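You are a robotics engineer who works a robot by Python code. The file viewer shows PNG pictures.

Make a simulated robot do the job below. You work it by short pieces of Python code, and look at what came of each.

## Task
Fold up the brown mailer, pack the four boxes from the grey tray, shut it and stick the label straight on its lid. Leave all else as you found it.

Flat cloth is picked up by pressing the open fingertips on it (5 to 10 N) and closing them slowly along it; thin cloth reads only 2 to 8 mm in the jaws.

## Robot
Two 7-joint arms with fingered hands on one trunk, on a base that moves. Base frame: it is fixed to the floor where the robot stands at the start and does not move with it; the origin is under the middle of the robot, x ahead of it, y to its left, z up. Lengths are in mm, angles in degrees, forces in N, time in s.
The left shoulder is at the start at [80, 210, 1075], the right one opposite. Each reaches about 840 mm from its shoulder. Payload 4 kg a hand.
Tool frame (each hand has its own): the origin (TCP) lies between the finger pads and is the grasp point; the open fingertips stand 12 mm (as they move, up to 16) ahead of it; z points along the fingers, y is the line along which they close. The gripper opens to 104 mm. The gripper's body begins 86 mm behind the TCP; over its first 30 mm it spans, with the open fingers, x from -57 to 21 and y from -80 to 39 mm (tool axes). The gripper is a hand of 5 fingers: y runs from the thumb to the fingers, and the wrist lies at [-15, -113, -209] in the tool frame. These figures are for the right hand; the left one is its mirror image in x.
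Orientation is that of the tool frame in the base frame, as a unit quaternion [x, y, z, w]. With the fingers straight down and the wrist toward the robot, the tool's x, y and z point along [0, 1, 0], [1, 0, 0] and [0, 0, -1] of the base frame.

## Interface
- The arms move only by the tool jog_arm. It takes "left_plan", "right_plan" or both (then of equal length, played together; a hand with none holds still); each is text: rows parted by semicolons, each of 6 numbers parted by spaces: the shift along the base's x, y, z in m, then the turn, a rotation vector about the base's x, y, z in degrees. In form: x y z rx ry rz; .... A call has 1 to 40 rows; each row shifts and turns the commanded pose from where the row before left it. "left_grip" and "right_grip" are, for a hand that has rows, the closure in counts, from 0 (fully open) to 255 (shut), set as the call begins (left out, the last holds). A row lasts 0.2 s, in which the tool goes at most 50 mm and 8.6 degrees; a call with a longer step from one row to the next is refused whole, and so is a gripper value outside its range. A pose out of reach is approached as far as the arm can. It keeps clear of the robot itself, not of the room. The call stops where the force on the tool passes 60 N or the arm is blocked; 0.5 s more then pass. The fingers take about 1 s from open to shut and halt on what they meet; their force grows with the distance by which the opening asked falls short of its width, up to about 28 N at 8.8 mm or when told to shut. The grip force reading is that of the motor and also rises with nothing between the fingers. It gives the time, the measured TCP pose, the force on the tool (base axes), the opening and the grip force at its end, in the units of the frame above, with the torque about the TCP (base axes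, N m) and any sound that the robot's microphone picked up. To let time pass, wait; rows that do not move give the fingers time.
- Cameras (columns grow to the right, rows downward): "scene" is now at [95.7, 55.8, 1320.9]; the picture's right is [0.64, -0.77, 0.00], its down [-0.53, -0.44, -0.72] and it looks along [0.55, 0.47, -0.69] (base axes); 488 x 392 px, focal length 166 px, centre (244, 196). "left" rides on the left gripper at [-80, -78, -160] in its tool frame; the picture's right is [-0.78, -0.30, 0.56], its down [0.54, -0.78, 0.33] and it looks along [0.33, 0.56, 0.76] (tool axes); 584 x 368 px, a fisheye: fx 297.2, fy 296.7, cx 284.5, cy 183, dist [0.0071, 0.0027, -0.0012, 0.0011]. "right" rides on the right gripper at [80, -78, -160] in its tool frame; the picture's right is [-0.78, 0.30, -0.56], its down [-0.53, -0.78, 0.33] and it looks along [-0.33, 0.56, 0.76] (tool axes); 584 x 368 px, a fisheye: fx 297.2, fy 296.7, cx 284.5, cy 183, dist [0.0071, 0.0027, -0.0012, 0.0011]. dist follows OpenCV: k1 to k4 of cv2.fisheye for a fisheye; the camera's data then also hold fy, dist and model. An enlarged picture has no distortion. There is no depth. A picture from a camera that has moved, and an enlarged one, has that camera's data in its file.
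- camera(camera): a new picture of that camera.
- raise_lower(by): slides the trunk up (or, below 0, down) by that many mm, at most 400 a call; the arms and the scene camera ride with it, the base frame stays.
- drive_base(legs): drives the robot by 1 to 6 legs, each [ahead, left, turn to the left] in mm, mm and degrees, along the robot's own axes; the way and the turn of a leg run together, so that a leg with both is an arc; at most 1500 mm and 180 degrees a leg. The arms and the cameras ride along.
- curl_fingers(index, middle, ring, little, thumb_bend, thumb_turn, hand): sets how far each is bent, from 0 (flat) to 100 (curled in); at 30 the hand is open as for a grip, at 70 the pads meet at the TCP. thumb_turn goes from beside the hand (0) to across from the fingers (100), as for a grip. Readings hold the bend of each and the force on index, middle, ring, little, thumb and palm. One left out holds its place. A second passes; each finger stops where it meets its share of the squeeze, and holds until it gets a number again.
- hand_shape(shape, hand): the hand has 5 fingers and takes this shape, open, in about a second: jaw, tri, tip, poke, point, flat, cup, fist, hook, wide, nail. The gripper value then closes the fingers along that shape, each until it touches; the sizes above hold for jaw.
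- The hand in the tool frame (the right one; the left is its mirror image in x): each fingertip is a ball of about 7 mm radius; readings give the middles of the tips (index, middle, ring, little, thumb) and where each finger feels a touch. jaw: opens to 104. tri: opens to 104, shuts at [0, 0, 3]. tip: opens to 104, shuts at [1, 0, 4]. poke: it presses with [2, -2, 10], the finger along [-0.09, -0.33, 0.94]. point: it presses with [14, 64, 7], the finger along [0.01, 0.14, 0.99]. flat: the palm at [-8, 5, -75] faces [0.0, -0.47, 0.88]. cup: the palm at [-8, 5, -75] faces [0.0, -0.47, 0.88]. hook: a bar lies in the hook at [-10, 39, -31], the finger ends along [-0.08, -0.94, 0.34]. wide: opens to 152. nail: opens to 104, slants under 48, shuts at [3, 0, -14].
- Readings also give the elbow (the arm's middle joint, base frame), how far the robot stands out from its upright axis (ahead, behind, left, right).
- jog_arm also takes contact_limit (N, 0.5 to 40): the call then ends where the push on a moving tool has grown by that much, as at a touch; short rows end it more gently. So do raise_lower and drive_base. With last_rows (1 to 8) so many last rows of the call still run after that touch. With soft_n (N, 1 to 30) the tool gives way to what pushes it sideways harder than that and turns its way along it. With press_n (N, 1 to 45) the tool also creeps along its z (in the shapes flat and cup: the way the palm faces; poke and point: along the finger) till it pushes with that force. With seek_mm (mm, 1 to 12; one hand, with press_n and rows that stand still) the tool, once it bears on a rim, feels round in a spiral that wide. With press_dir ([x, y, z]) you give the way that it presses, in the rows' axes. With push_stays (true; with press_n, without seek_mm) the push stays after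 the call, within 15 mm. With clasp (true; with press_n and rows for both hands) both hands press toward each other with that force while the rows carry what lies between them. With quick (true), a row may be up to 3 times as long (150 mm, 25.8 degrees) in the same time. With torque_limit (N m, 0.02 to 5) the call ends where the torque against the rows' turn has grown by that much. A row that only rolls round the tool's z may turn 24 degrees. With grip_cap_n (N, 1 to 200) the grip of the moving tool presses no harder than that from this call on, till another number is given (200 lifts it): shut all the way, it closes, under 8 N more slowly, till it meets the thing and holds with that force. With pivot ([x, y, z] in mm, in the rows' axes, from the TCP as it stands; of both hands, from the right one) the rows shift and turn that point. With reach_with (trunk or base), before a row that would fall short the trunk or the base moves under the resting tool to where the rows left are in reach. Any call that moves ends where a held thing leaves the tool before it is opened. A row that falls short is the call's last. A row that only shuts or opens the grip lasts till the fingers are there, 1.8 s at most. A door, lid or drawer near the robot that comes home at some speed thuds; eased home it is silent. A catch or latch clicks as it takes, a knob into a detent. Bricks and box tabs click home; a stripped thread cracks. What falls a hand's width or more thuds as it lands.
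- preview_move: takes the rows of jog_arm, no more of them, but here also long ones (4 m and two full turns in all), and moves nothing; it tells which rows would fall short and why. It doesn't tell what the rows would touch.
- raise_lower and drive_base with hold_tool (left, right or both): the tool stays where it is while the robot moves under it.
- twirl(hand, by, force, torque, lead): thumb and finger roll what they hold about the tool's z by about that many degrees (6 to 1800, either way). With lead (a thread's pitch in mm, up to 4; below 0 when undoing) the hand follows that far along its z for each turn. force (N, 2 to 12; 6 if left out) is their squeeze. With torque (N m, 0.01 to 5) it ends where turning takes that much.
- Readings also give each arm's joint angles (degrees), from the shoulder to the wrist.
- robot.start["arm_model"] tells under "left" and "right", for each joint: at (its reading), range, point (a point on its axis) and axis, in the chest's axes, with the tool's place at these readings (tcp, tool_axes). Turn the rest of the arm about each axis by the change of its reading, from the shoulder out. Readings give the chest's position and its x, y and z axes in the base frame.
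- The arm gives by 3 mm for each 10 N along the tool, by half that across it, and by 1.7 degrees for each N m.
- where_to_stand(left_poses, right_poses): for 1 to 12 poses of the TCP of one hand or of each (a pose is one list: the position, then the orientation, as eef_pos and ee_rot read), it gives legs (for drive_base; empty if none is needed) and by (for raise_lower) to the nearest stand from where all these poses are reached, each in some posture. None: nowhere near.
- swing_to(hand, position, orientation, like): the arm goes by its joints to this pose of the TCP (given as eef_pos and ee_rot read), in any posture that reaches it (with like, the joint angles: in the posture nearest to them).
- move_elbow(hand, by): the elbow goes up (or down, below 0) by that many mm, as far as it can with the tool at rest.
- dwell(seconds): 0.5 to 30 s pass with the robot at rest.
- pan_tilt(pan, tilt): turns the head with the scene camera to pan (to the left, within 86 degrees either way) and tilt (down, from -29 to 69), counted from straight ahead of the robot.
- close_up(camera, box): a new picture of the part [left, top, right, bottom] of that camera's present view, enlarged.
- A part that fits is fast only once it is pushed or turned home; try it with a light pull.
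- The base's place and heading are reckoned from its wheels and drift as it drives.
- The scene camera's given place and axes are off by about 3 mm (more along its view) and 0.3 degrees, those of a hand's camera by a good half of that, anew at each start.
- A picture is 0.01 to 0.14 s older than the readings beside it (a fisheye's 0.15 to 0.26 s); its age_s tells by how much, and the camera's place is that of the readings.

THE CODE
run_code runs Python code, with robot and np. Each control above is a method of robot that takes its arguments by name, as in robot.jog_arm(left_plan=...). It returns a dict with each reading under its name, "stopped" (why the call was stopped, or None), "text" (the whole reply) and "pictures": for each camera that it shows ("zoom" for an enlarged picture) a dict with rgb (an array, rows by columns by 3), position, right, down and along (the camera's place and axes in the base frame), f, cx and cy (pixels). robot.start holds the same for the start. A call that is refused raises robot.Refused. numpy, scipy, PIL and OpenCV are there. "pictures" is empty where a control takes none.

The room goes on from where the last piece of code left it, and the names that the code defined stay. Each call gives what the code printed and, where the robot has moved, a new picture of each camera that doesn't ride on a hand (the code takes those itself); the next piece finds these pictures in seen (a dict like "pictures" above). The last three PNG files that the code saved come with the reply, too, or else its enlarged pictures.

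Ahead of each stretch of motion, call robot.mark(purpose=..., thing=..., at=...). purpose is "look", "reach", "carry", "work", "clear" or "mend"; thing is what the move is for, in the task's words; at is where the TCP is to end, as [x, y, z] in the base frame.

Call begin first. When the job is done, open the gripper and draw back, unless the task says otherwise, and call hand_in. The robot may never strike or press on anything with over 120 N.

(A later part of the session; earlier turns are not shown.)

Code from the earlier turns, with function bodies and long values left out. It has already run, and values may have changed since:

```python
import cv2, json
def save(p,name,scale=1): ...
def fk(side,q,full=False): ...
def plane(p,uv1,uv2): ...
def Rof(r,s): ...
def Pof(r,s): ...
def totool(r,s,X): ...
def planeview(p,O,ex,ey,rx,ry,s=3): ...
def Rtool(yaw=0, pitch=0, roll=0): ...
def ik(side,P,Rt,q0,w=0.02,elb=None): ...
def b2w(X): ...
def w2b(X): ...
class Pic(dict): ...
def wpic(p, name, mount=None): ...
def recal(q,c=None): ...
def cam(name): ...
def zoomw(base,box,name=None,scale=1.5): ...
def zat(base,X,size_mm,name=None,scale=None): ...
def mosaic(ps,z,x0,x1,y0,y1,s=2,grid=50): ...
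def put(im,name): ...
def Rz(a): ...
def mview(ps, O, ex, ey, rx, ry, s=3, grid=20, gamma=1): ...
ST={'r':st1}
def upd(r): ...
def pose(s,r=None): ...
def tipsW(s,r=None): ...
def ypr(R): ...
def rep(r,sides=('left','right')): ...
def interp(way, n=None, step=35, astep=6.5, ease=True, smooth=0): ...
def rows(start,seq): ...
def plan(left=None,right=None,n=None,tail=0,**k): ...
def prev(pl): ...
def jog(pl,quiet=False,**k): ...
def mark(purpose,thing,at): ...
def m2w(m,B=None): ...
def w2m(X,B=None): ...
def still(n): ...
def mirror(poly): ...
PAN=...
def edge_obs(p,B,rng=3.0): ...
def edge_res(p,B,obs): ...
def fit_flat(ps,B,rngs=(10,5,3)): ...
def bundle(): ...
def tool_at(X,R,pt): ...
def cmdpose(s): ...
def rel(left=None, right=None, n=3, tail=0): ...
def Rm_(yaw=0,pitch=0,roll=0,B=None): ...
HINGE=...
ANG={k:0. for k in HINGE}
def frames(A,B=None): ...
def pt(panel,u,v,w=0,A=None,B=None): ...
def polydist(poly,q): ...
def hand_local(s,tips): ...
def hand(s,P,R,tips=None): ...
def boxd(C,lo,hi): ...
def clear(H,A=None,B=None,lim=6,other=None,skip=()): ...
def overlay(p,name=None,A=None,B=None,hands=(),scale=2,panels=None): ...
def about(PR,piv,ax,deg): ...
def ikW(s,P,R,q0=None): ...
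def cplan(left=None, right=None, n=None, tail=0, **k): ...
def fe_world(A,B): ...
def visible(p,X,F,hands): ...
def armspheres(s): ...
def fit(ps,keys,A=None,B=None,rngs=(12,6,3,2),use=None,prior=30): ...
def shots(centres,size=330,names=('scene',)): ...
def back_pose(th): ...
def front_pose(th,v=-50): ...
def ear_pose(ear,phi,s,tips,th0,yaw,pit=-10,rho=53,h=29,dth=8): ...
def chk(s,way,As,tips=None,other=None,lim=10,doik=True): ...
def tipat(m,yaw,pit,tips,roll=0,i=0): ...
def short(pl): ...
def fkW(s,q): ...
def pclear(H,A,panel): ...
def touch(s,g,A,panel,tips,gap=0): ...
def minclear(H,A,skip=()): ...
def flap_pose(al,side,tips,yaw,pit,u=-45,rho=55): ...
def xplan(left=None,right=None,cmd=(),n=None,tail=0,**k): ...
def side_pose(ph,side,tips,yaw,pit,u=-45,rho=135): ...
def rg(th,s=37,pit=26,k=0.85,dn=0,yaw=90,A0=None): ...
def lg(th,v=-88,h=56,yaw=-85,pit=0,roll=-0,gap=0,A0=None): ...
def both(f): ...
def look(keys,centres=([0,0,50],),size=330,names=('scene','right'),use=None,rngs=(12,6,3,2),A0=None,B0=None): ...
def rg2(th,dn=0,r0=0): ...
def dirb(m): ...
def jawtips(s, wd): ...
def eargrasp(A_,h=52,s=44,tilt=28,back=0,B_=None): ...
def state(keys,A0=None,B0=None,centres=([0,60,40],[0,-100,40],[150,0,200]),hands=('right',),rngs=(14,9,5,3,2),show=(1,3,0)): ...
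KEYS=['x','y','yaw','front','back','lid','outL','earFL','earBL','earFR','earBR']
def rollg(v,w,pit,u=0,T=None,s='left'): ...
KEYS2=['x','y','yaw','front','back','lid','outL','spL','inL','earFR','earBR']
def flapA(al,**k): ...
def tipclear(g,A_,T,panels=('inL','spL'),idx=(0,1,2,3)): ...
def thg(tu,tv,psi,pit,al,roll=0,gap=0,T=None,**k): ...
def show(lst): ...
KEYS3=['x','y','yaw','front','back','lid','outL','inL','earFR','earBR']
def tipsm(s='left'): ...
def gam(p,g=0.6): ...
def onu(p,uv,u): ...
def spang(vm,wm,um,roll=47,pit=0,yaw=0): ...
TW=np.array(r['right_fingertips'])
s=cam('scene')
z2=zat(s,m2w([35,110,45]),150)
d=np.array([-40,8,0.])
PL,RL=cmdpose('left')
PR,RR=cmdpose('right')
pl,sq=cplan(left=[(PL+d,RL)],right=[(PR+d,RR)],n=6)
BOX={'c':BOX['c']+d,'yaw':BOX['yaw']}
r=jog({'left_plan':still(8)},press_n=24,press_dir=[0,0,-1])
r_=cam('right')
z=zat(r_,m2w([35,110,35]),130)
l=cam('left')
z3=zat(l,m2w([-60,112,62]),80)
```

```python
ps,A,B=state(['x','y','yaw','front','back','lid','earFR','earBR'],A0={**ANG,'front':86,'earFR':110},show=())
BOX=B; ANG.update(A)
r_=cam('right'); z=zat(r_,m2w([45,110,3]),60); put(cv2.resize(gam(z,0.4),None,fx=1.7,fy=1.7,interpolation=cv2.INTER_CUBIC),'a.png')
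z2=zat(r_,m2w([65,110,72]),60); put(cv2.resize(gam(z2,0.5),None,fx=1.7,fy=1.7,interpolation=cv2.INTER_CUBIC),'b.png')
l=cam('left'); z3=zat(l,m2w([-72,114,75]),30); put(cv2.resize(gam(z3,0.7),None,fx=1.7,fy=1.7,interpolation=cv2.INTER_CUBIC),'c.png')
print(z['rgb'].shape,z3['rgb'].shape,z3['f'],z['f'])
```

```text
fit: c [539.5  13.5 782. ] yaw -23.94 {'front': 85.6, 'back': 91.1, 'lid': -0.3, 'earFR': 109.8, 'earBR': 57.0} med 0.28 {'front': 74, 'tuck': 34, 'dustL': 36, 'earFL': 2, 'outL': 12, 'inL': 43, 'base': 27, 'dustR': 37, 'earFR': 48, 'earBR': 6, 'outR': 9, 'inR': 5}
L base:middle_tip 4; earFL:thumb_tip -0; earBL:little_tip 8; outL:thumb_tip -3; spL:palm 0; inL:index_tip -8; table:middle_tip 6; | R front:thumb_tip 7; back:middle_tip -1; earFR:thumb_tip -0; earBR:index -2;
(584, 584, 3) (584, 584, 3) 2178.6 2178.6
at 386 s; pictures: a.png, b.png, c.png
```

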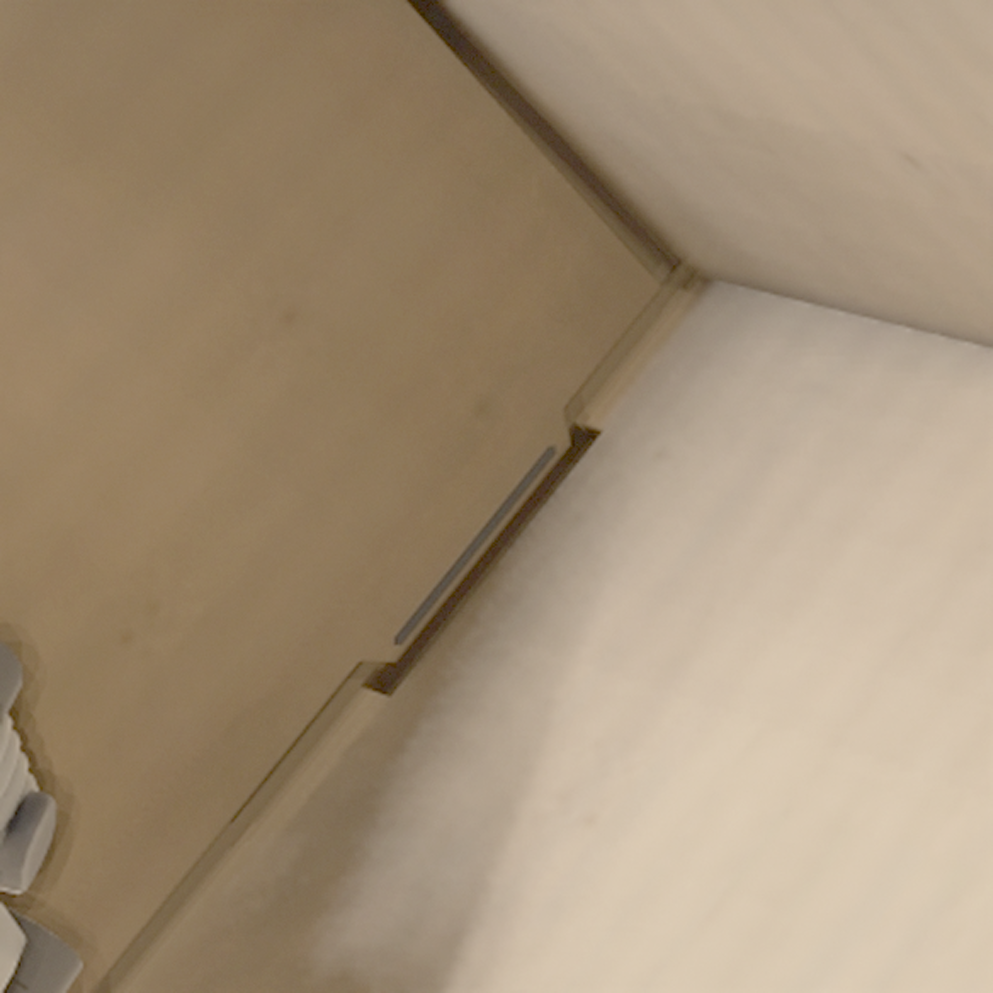

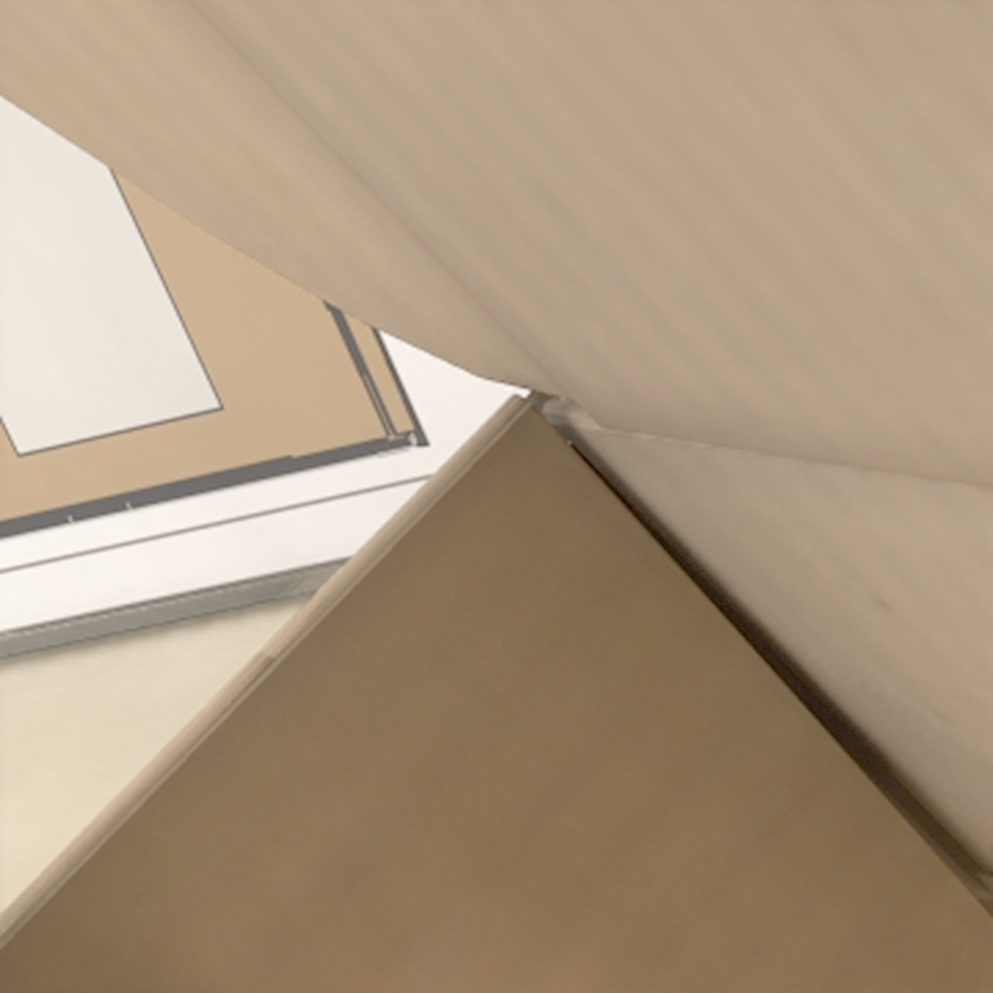

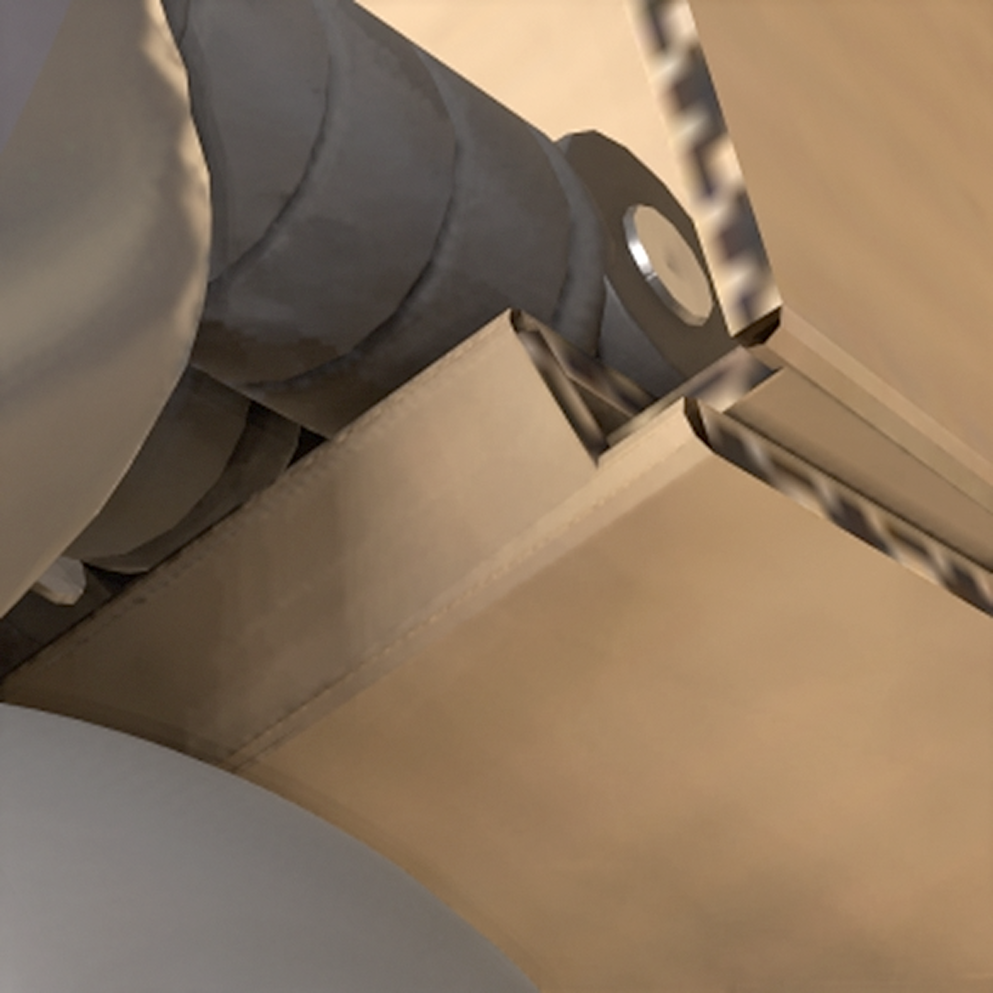

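```python
P,R=pose('left'); T=np.array(ST['r']['left_fingertips']); piv=P+R@T[4]
ax=Rz(BOX['yaw'])@np.array([-1.,0,0])
for dg in (12,18,24):
    g=about((P,R),piv,ax,dg)
    top=np.array([m2w([u,113.5,79.5]) for u in (-60,-40,-20,0)])
    print(dg,np.round(ypr(g[1]),1),np.round((top-g[0])@g[1]).tolist(),np.round([w2m(g[0]+g[1]@t) for t in T]).tolist(),np.round(ikW('left',*g)[0]))
g=about((P+[0,0,1.0],R),piv,ax,17)
pl,sq=cplan(left=[g],n=7)
print(short(pl))
r=jog(pl,left_grip=254,grip_cap_n=14)
tipsm('left'); tipsm('right')
r_=cam('right'); z=zat(r_,m2w([10,110,45]),170); put(cv2.resize(gam(z,0.5),None,fx=1.5,fy=1.5,interpolation=cv2.INTER_CUBIC),'a.png')
l=cam('left'); z3=zat(l,m2w([-55,112,72]),70); put(cv2.resize(gam(z3,0.55),None,fx=1.5,fy=1.5,interpolation=cv2.INTER_CUBIC),'b.png')
```

```text
12 [-112.4   14.2    0.4] [[-9.0, 18.0, -62.0], [11.0, 18.0, -62.0], [31.0, 19.0, -62.0], [51.0, 19.0, -61.0]] [[-55.0, 105.0, 16.0], [-40.0, 105.0, 16.0], [-23.0, 105.0, 19.0], [-9.0, 109.0, 30.0], [-52.0, 123.0, 13.0]] [  16.   62.  -55.   18.   96.  -96. -118.]
18 [-112.4   20.2    0.3] [[-9.0, 24.0, -59.0], [11.0, 25.0, -59.0], [31.0, 25.0, -59.0], [51.0, 26.0, -58.0]] [[-55.0, 106.0, 18.0], [-40.0, 105.0, 18.0], [-23.0, 106.0, 21.0], [-9.0, 110.0, 31.0], [-52.0, 123.0, 13.0]] [   8.   67.  -41.    2.   88. -101. -130.]
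24 [-112.3   26.2    0.1] [[-9.0, 30.0, -55.0], [11.0, 31.0, -55.0], [31.0, 31.0, -55.0], [51.0, 32.0, -55.0]] [[-55.0, 106.0, 19.0], [-40.0, 106.0, 19.0], [-23.0, 107.0, 23.0], [-9.0, 112.0, 32.0], [-52.0, 123.0, 13.0]] [   3.   72.  -42.    2.   93. -105. -139.]
every row is in reach
t 387.8 stopped: None
  left P [540.1 139.3 798.2] ypr [-112.8   17.5    0.5] F [-1.7  0.4  3.4] T [ 0.77 -0.27 -0.64] w 14.1 ff [2.4, 1.3, 0.6, 11.0, 16.9, 0.0] q [  16.   66.  -81.   13.  124.  -95. -122.] elb [ 334.  304. 1073.]
   left_touch : [[-4.8, 5.1, 1.3], [11.3, 5.1, 1.8], [26.9, 6.1, -0.8], [48.9, 17.3, -57.7], [-0.9, -4.6, 2.1]]
   right_touch : [[4.6, 33.3, -65.8], [-10.6, 73.3, -0.2], None, None, [29.1, -74.6, 2.0]]
   left joints allow a turn about the tool's z of : [0.0, -80.0]
left tips m [[-55.0, 105.0, 16.0], [-40.0, 104.0, 16.0], [-23.0, 104.0, 20.0], [-7.0, 107.0, 32.0], [-52.0, 124.0, 13.0]] touch [[-55.0, 110.0, 16.0], [-39.0, 110.0, 16.0], [-24.0, 110.0, 19.0], [-2.0, 117.0, 77.0], [-51.0, 119.0, 13.0]]
right tips m [[14.0, -154.0, 88.0], [86.0, -105.0, 34.0], [111.0, -133.0, 28.0], [93.0, -159.0, 22.0], [-60.0, -112.0, 75.0]] touch [[53.0, -154.0, 89.0], [81.0, -106.0, 33.0], None, None, [-67.0, -106.0, 74.0]]
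at 388 s; pictures: scene, a.png, b.png
```

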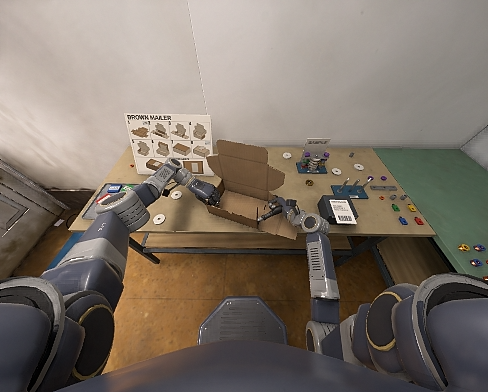

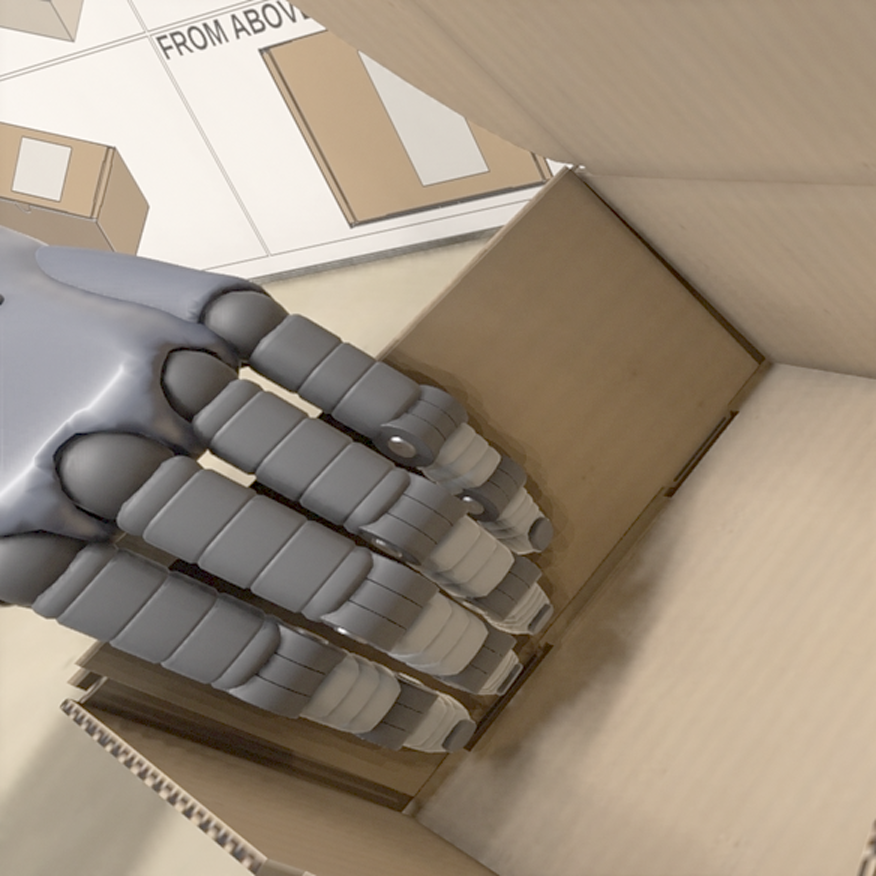

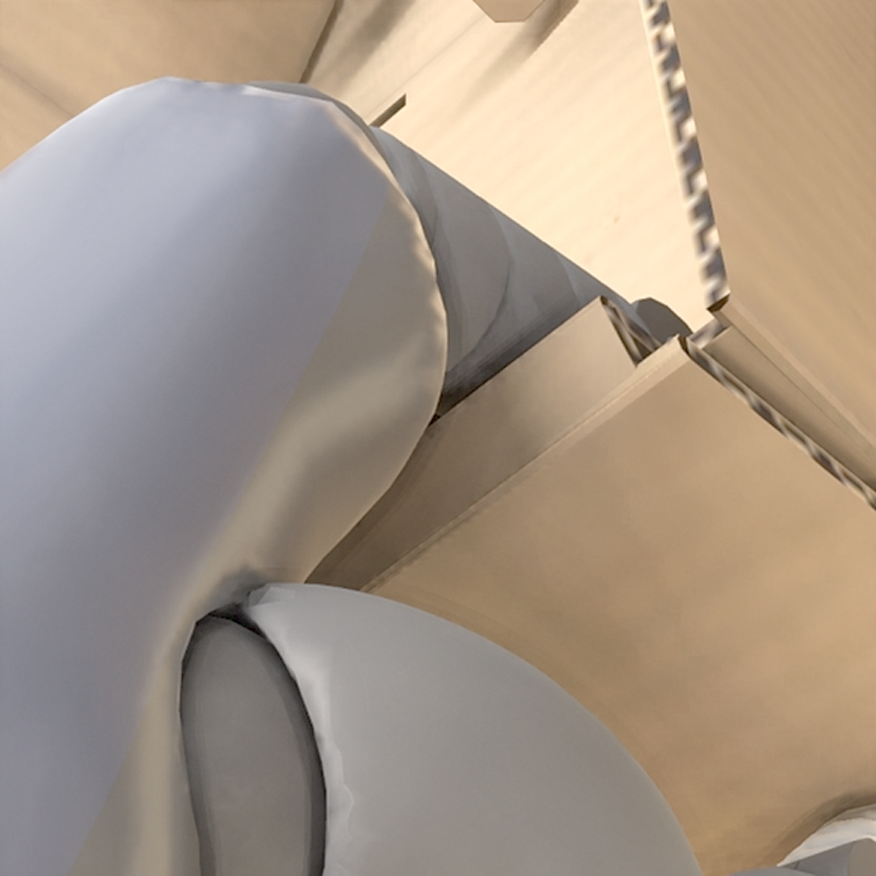

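```python
rep(ST['r']); print(ST['r']['chest position'])
ps,A,B=state(['x','y','yaw','front','back','lid','earFR','earBR'],hands=('right','left'),show=(1,3,0))
```

```text
t 387.8 stopped: None
  left P [540.1 139.3 798.2] ypr [-112.8   17.5    0.5] F [-1.7  0.4  3.4] T [ 0.77 -0.27 -0.64] w 14.1 ff [2.4, 1.3, 0.6, 11.0, 16.9, 0.0] q [  16.   66.  -81.   13.  124.  -95. -122.] elb [ 334.  304. 1073.]
  right P [501.5 -92.5 829.1] ypr [-19.2  -7.   51.8] F [ 3.5 -1.1  2.8] T [-0.14 -0.16  0.1 ] w 72.7 ff [1.8, 2.7, 0.0, 0.1, 1.2, 1.1] q [ 34.   1. -28.  97.  42. -55.  17.] elb [  63. -211.  899.]
   left_touch : [[-4.8, 5.1, 1.3], [11.3, 5.1, 1.8], [26.9, 6.1, -0.8], [48.9, 17.3, -57.7], [-0.9, -4.6, 2.1]]
   right_touch : [[4.6, 33.3, -65.8], [-10.6, 73.3, -0.2], None, None, [29.1, -74.6, 2.0]]
   left joints allow a turn about the tool's z of : [0.0, -80.0]
[52.1, 258.7, 1197.6]
fit: c [542.   14.1 782. ] yaw -20.91 {'front': 89.8, 'back': 90.0, 'lid': -1.0, 'earFR': 113.6, 'earBR': 49.7} med 0.62 {'front': 79, 'tuck': 23, 'dustL': 31, 'earFL': 4, 'outL': 21, 'inL': 40, 'base': 21, 'dustR': 18, 'earFR': 37, 'earBR': 7, 'outR': 15, 'inR': 17}
L base:thumb_tip 6; earFL:index_tip 0; earBL:little_tip 4; outL:little -3; spL:little -9; inL:little -9; table:thumb_tip 6; | R front:thumb_tip -1; back:middle_tip -6; earFR:thumb_tip -5; earBR:middle -6;
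at 388 s; pictures: a.png, b.png, c.png
```

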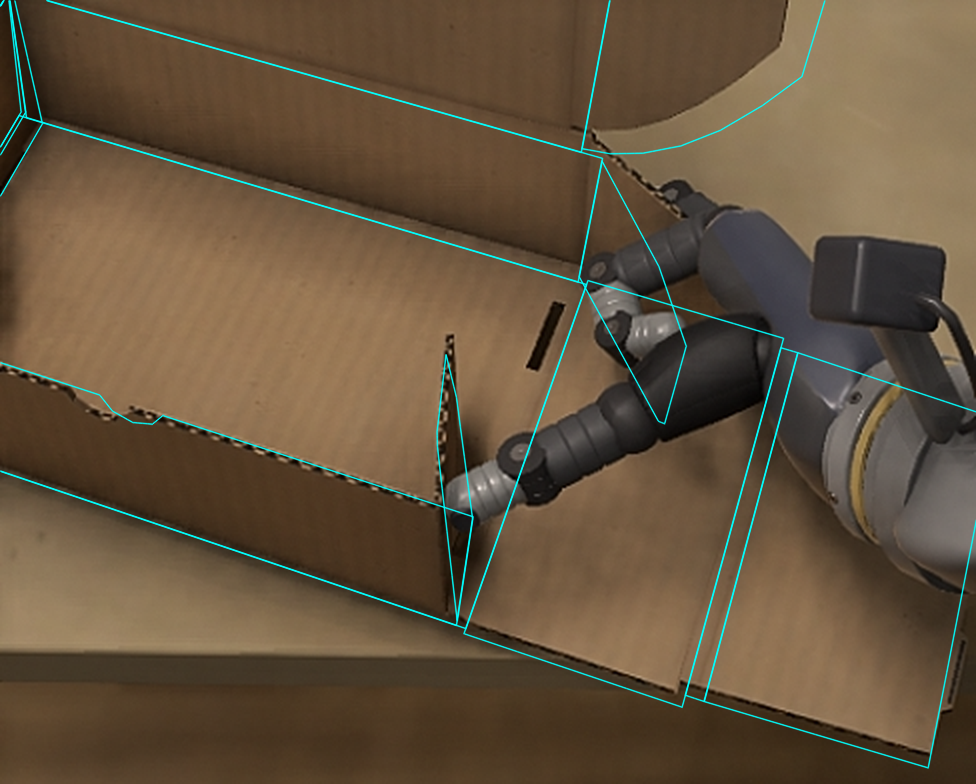

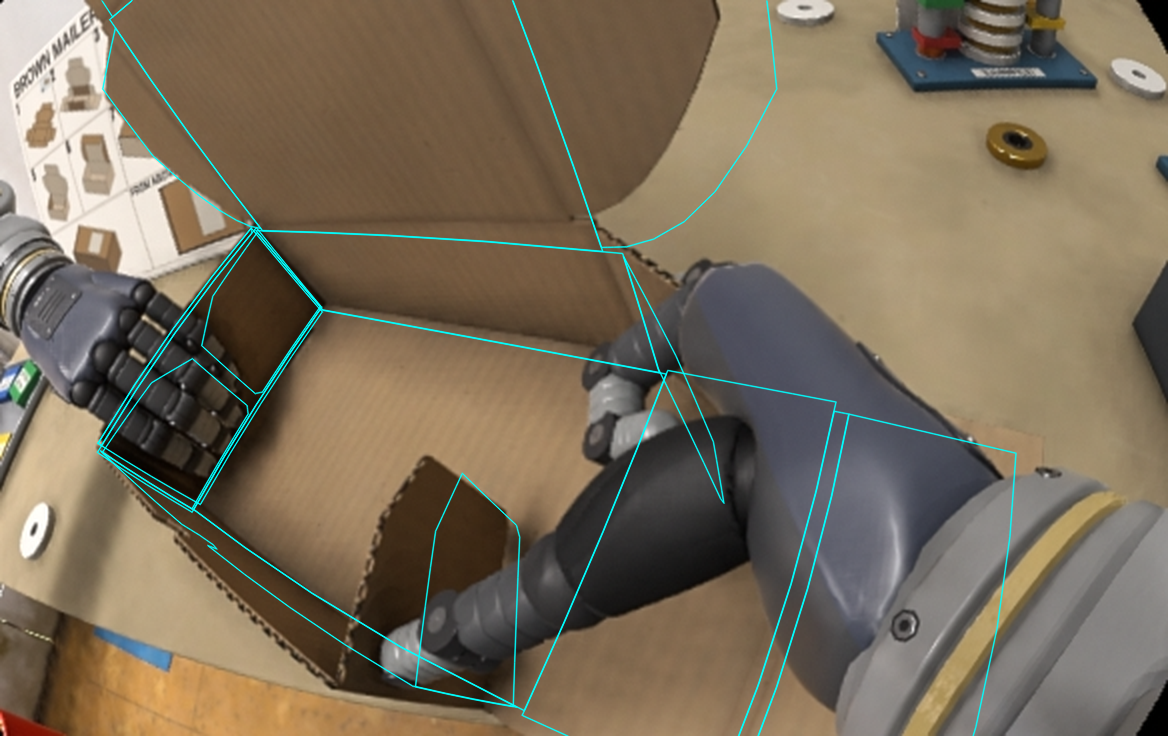

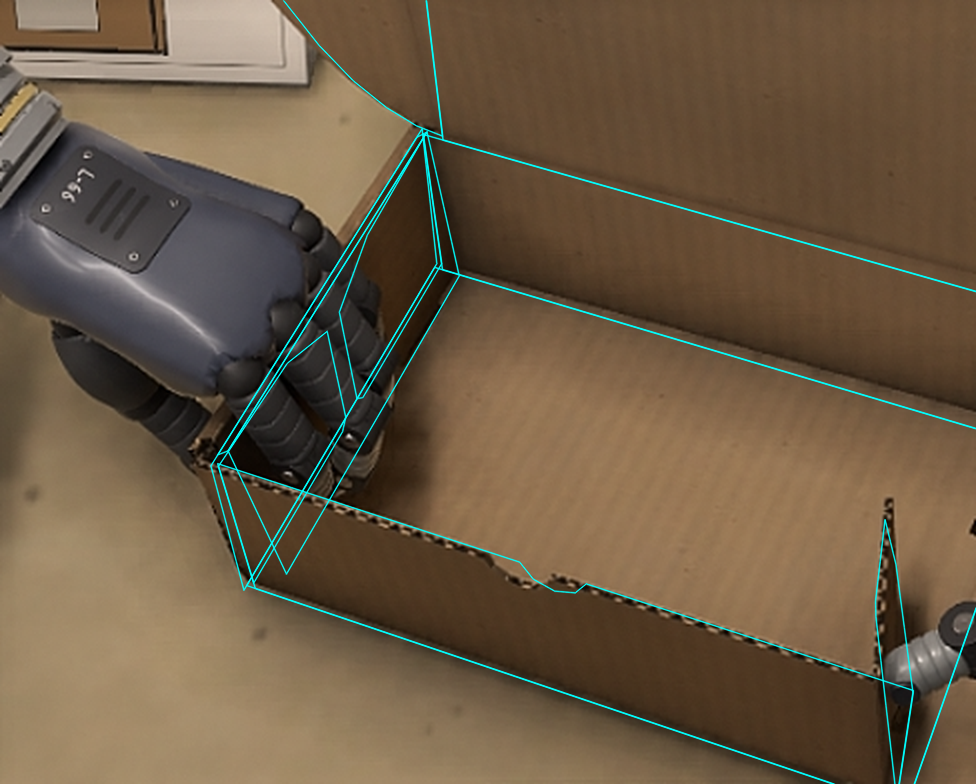

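```python
P,R=cmdpose('left'); piv=m2w([-2,117,77])
g=about((P,R),m2w([0,114,40]),ax,-3)
pl,sq=cplan(left=[g],n=4,tail=7)
r=jog(pl,press_n=28,press_dir=[0,0,-1])
tipsm('left'); tipsm('right')
r_=cam('right'); z=zat(r_,m2w([10,110,45]),170); put(cv2.resize(gam(z,0.5),None,fx=1.5,fy=1.5,interpolation=cv2.INTER_CUBIC),'a.png')
l=cam('left'); z3=zat(l,m2w([-65,112,72]),50); put(cv2.resize(gam(z3,0.55),None,fx=1.5,fy=1.5,interpolation=cv2.INTER_CUBIC),'b.png')
z=zat(r_,m2w([45,110,3]),60); put(cv2.resize(gam(z,0.4),None,fx=1.5,fy=1.5,interpolation=cv2.INTER_CUBIC),'c.png')
```

```text
t 390.4 stopped: None
  left P [542.5 139.1 792.8] ypr [-112.6   15.3    2.2] F [-4.3  2.8 27.7] T [ 0.3  -0.88 -0.47] w 14.4 ff [3.8, 2.4, 0.9, 13.7, 18.9, 0.1] q [  16.   65.  -82.   15.  123.  -92. -122.] elb [ 333.  308. 1071.]
   left_mean force : [-5.75, 0.74, 26.39]
   left_touch : [[-6.2, 4.8, 1.9], [10.7, 4.7, 2.8], [26.9, 5.7, -0.6], [48.8, 18.4, -62.5], [-2.2, -5.2, 2.4]]
   right_mean force : [2.8, -1.13, 2.01]
   right_touch : [[4.5, 33.2, -64.7], [-8.7, 73.4, 0.2], None, None, [39.1, -76.8, -3.2]]
   left joints allow a turn about the tool's z of : [0.0, -80.0]
left tips m [[-54.0, 106.0, 11.0], [-37.0, 105.0, 10.0], [-21.0, 105.0, 15.0], [-5.0, 106.0, 27.0], [-51.0, 125.0, 8.0]] touch [[-54.0, 111.0, 10.0], [-37.0, 111.0, 10.0], [-21.0, 111.0, 14.0], [-2.0, 116.0, 78.0], [-50.0, 120.0, 7.0]]
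right tips m [[13.0, -156.0, 88.0], [84.0, -107.0, 34.0], [109.0, -135.0, 29.0], [91.0, -161.0, 22.0], [-64.0, -111.0, 84.0]] touch [[51.0, -155.0, 88.0], [79.0, -106.0, 35.0], None, None, [-70.0, -106.0, 85.0]]
at 390 s; pictures: scene, a.png, b.png, c.png
```

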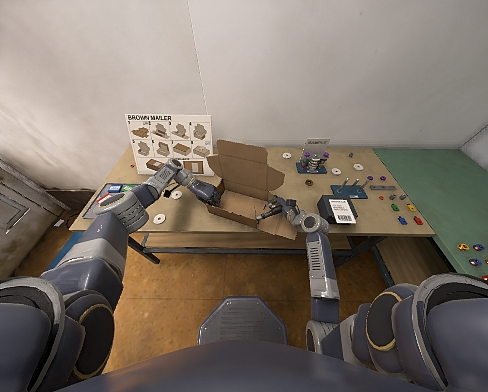

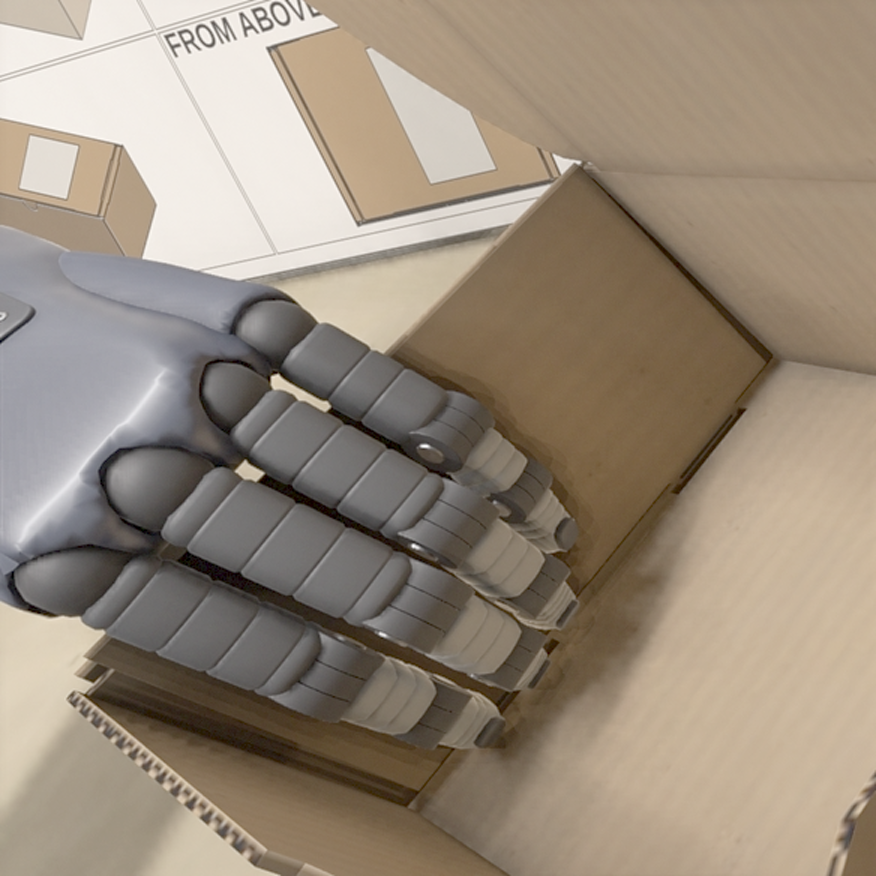

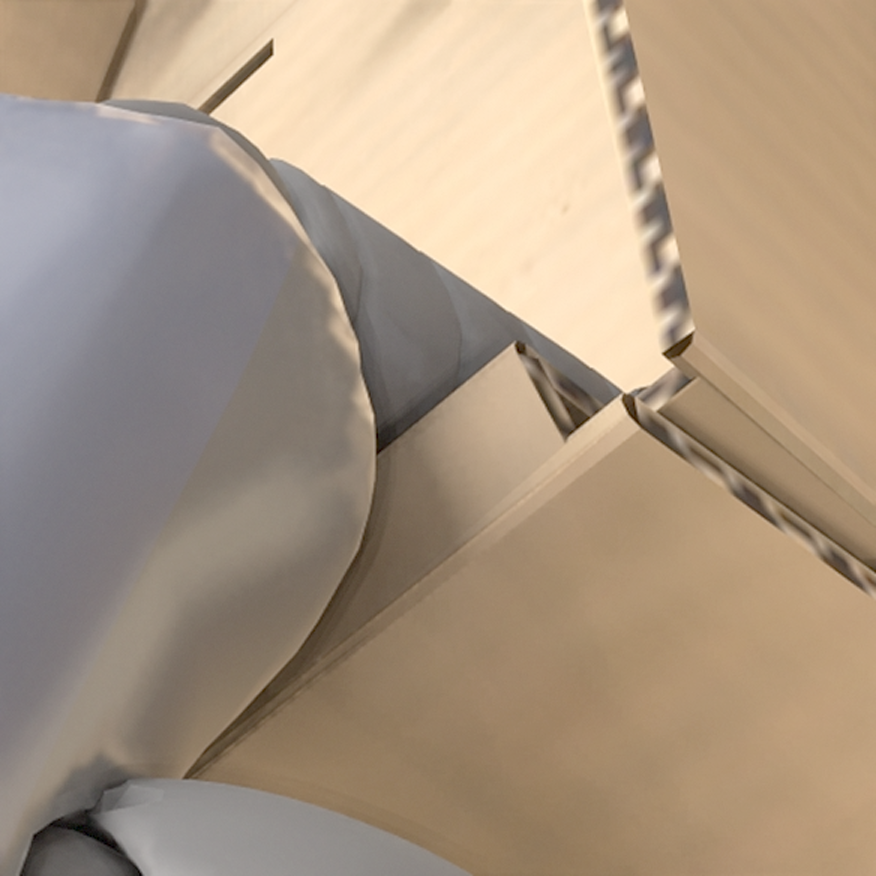

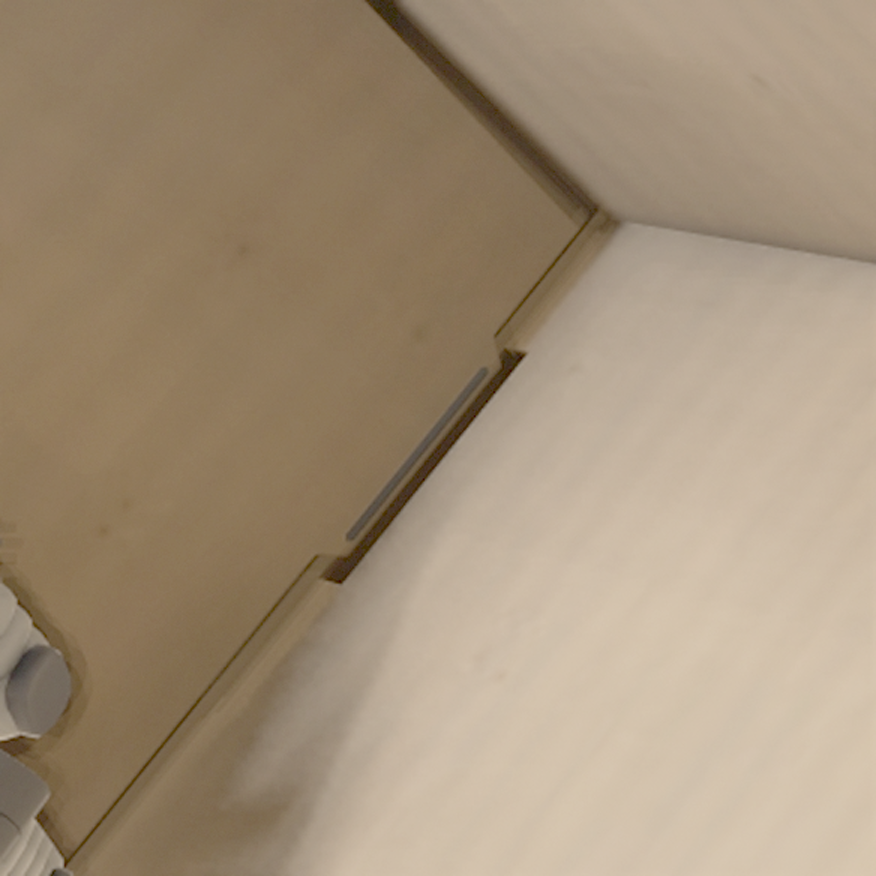

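```python
gL=(np.array([541.5,139.3,795.5]),Rtool(-112.5,2,0.5))
mark('mend','left wall of the mailer',gL[0])
pl,sq=cplan(left=[gL],n=6)
r=jog(pl); rep(r,['right']); tipsm('left'); tipsm('right')
ps,A,B=state(['x','y','yaw','front','back','lid','earFR','earBR'],hands=('right','left'),show=(1,3))
print(r['right_fingertips'],[ (k,r[k]) for k in r if 'bend' in k])
```

```text
t 392.1 stopped: None
  left P [542.7 140.5 796.3] ypr [-112.7   -1.     0.1] F [0.4 2.8 0.7] T [-0.07 -0.01 -0.04] w 11.8 ff [4.3, 4.1, 0.6, 0.2, 10.7, 0.1] q [  24.   68.  -89.   41.  111.  -80. -103.] elb [ 324.  345. 1084.]
   left_touch : [[-5.6, 5.3, 3.5], [9.9, 5.1, 4.8], [27.5, 5.3, 0.1], None, [-1.7, -3.8, 1.9]]
   right_touch : [[5.1, 32.7, -63.0], [-9.9, 69.2, 1.6], None, None, [39.8, -77.7, -4.7]]
   left joints allow a turn about the tool's z of : [40.0, -60.0]
t 392.1 stopped: None
  right P [500.3 -91.9 827.4] ypr [-19.9  -7.9  51.9] F [-0.9 -1.4 -0.1] T [ 0.03 -0.03  0.07] w 74.0 ff [0.4, 0.6, 0.1, 0.0, 2.0, 0.0] q [ 34.   1. -28.  96.  42. -55.  17.] elb [  61. -212.  896.]
   left_touch : [[-5.6, 5.3, 3.5], [9.9, 5.1, 4.8], [27.5, 5.3, 0.1], None, [-1.7, -3.8, 1.9]]
   right_touch : [[5.1, 32.7, -63.0], [-9.9, 69.2, 1.6], None, None, [39.8, -77.7, -4.7]]
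   left joints allow a turn about the tool's z of : [40.0, -60.0]
left tips m [[-54.0, 107.0, 12.0], [-38.0, 107.0, 10.0], [-21.0, 106.0, 14.0], [-6.0, 107.0, 26.0], [-51.0, 128.0, 12.0]] touch [[-54.0, 112.0, 11.0], [-39.0, 113.0, 9.0], [-21.0, 113.0, 14.0], None, [-50.0, 121.0, 12.0]]
right tips m [[13.0, -155.0, 87.0], [81.0, -104.0, 30.0], [109.0, -133.0, 26.0], [91.0, -159.0, 19.0], [-63.0, -109.0, 84.0]] touch [[51.0, -152.0, 85.0], [75.0, -105.0, 31.0], None, None, [-70.0, -105.0, 86.0]]
fit: c [542.5  15.1 782. ] yaw -22.24 {'front': 86.7, 'back': 92.6, 'lid': -4.6, 'earFR': 120.5, 'earBR': 66.3} med 0.72 {'front': 84, 'tuck': 22, 'dustL': 32, 'earFL': 3, 'outL': 22, 'inL': 45, 'base': 24, 'dustR': 17, 'earFR': 43, 'earBR': 15, 'outR': 15, 'inR': 18}
L base:middle_tip 3; earFL:index_tip 1; earBL:little_tip 5; outL:thumb_tip 0; spL:palm 3; inL:middle_tip -8; table:middle_tip 4; | R front:thumb_tip 7; back:middle_tip -7; earFR:thumb_tip 3; earBR:middle -6;
[[5.9, -4.7, -59.1], [-9.9, 75.6, 1.6], [-32.7, 98.4, -23.6], [-53.4, 76.5, -36.3], [35.1, -71.8, -8.0]] [('left_bend', [70.0, 68.0, 67.0, 69.0, 66.0, 100.0]), ('right_bend', [100.0, 20.0, 0.0, 0.0, 19.0, 75.0])]
at 392 s; pictures: scene, a.png, b.png
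```

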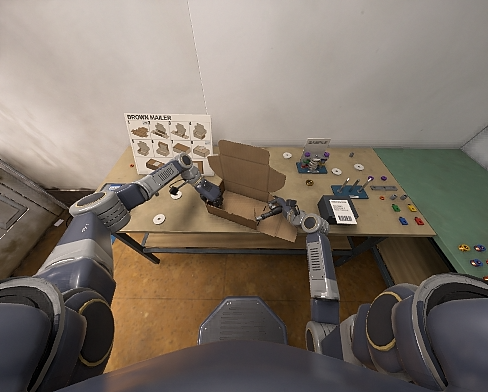

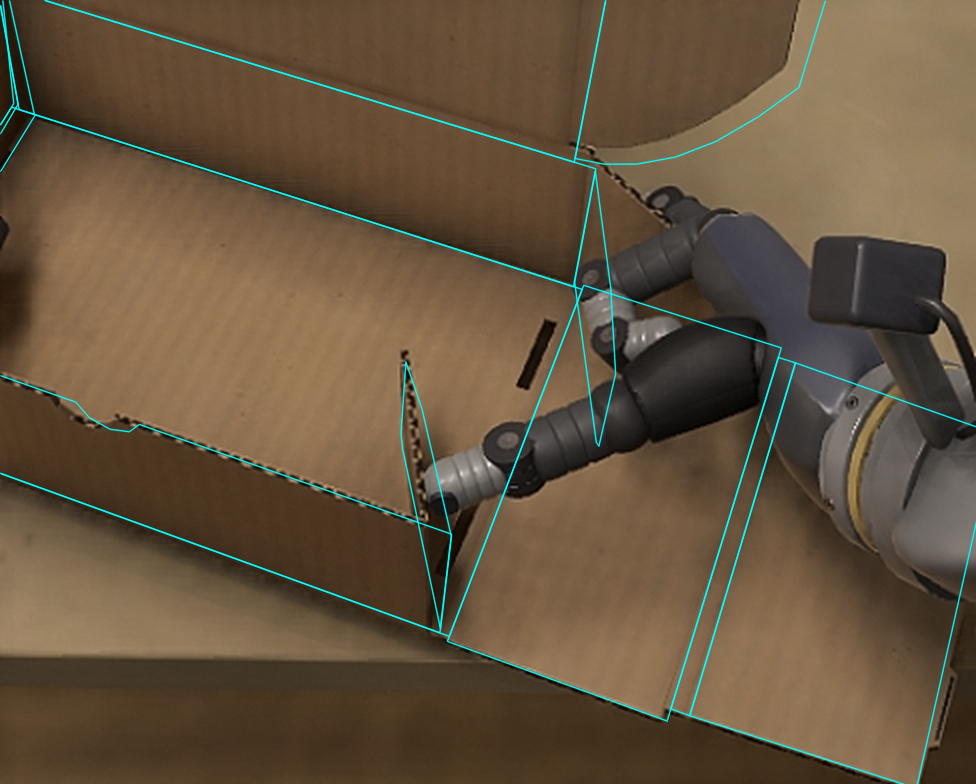

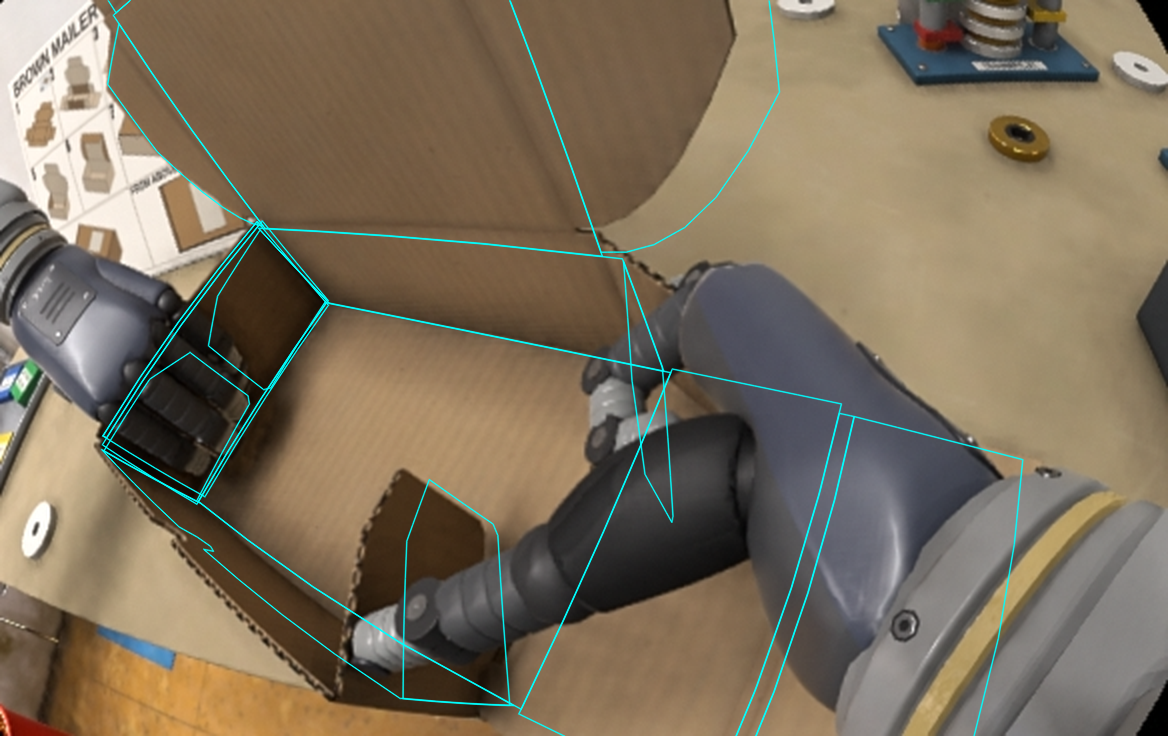

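```python
B1={'c':np.array([541.5,14.5,782.]),'yaw':-23.0}; BOX=B1
ANG.update(front=86,back=87,lid=-1,earFR=66,earBR=57,outL=91,spL=38,inL=138)
P,R=pose('right'); Tn=np.array(ST['r']['right_fingertips']); T2=Tn.copy(); T2[4]=TW[4]; T2[1]=[-10.5,83,-4]
Mz=Rz(BOX['yaw'])
def pressR(u,v,w,yaw,pit,roll=0): return tool_at(m2w([u,v,w]),Rm_(yaw,pit,roll),TW[1])
w1=(P+Mz@[3,-65,22],R)
w2=tool_at(m2w([30,-190,140]),Rm_(20,0,35),T2[1])
w3=tool_at(m2w([25,-30,165]),Rm_(48,3,10),T2[1])
w4=pressR(44,123,122,64,6)
w5=pressR(44,123,86,64,6)
HL=hand('left',*pose('left'))
pl,sq=plan(right=[w1,w2,w3,w4],smooth=1)
for i,g in enumerate(sq['right']+[w5]):
    print(i,np.round(w2m(g[0]+g[1]@T2[1])),np.round(w2m(g[0]+g[1]@T2[4])),clear(hand('right',*g,tips=T2 if i<len(sq['right']) else TW),other=HL,lim=14))
print(short(pl))
print(np.round(ikW('right',*w5)[0]), np.round([w2m(w5[0]+w5[1]@t) for t in TW]).tolist())
```

```text
0 [  87. -115.   33.] [ -71. -135.   59.] front:thumb_tip 13; back:middle_tip 1; earFR:thumb_tip 6; earBR:index -1;
1 [  90. -130.   36.] [ -68. -150.   62.] back:middle_tip 12; earBR:index 2;
2 [  93. -153.   42.] [ -65. -173.   68.] 
3 [  91. -174.   53.] [ -68. -194.   79.] 
4 [  75. -180.   75.] [ -84. -206.   97.] 
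5 [  53. -187.  105.] [-105. -220.  122.] 
6 [  34. -191.  131.] [-122. -232.  144.] 
7 [  30. -187.  143.] [-124. -237.  151.] 
8 [  28. -171.  150.] [-121. -233.  154.] 
9 [  28. -147.  155.] [-117. -219.  156.] 
10 [  27. -117.  160.] [-112. -200.  158.] 
11 [ 26. -84. 163.] [-106. -178.  160.] 
12 [ 25. -52. 165.] [ -99. -155.  161.] 
13 [ 25. -22. 165.] [ -91. -134.  161.] 
14 [ 26.   8. 159.] [ -83. -112.  152.] 
15 [ 28.  39. 145.] [-72. -88. 135.] 
16 [ 31.  67. 128.] [-62. -65. 116.] lid:little_tip 13;
17 [ 33.  87. 115.] [-55. -48. 102.] lid:little_tip 10; other:middle_tip 26;
18 [ 34. 100. 107.] [-50. -38.  93.] lid:little_tip 8; other:middle_tip 20;
19 [ 34. 104. 104.] [-48. -34.  90.] lid:little_tip 7; other:middle_tip 19;
20 [ 34. 104.  68.] [-48. -34.  54.] lid:little_tip 5; dustL:ring_tip 13; earBL:middle_tip 8; outL:middle_tip 5; spL:middle 3; inL:middle 3; other:middle 15;
every row is in reach
[  8.  37. -50.  79.  27. -60.   1.] [[-24.0, 18.0, 93.0], [44.0, 123.0, 86.0], [60.0, 106.0, 89.0], [69.0, 76.0, 99.0], [-48.0, -34.0, 54.0]]
at 392 s; pictures: scene
```

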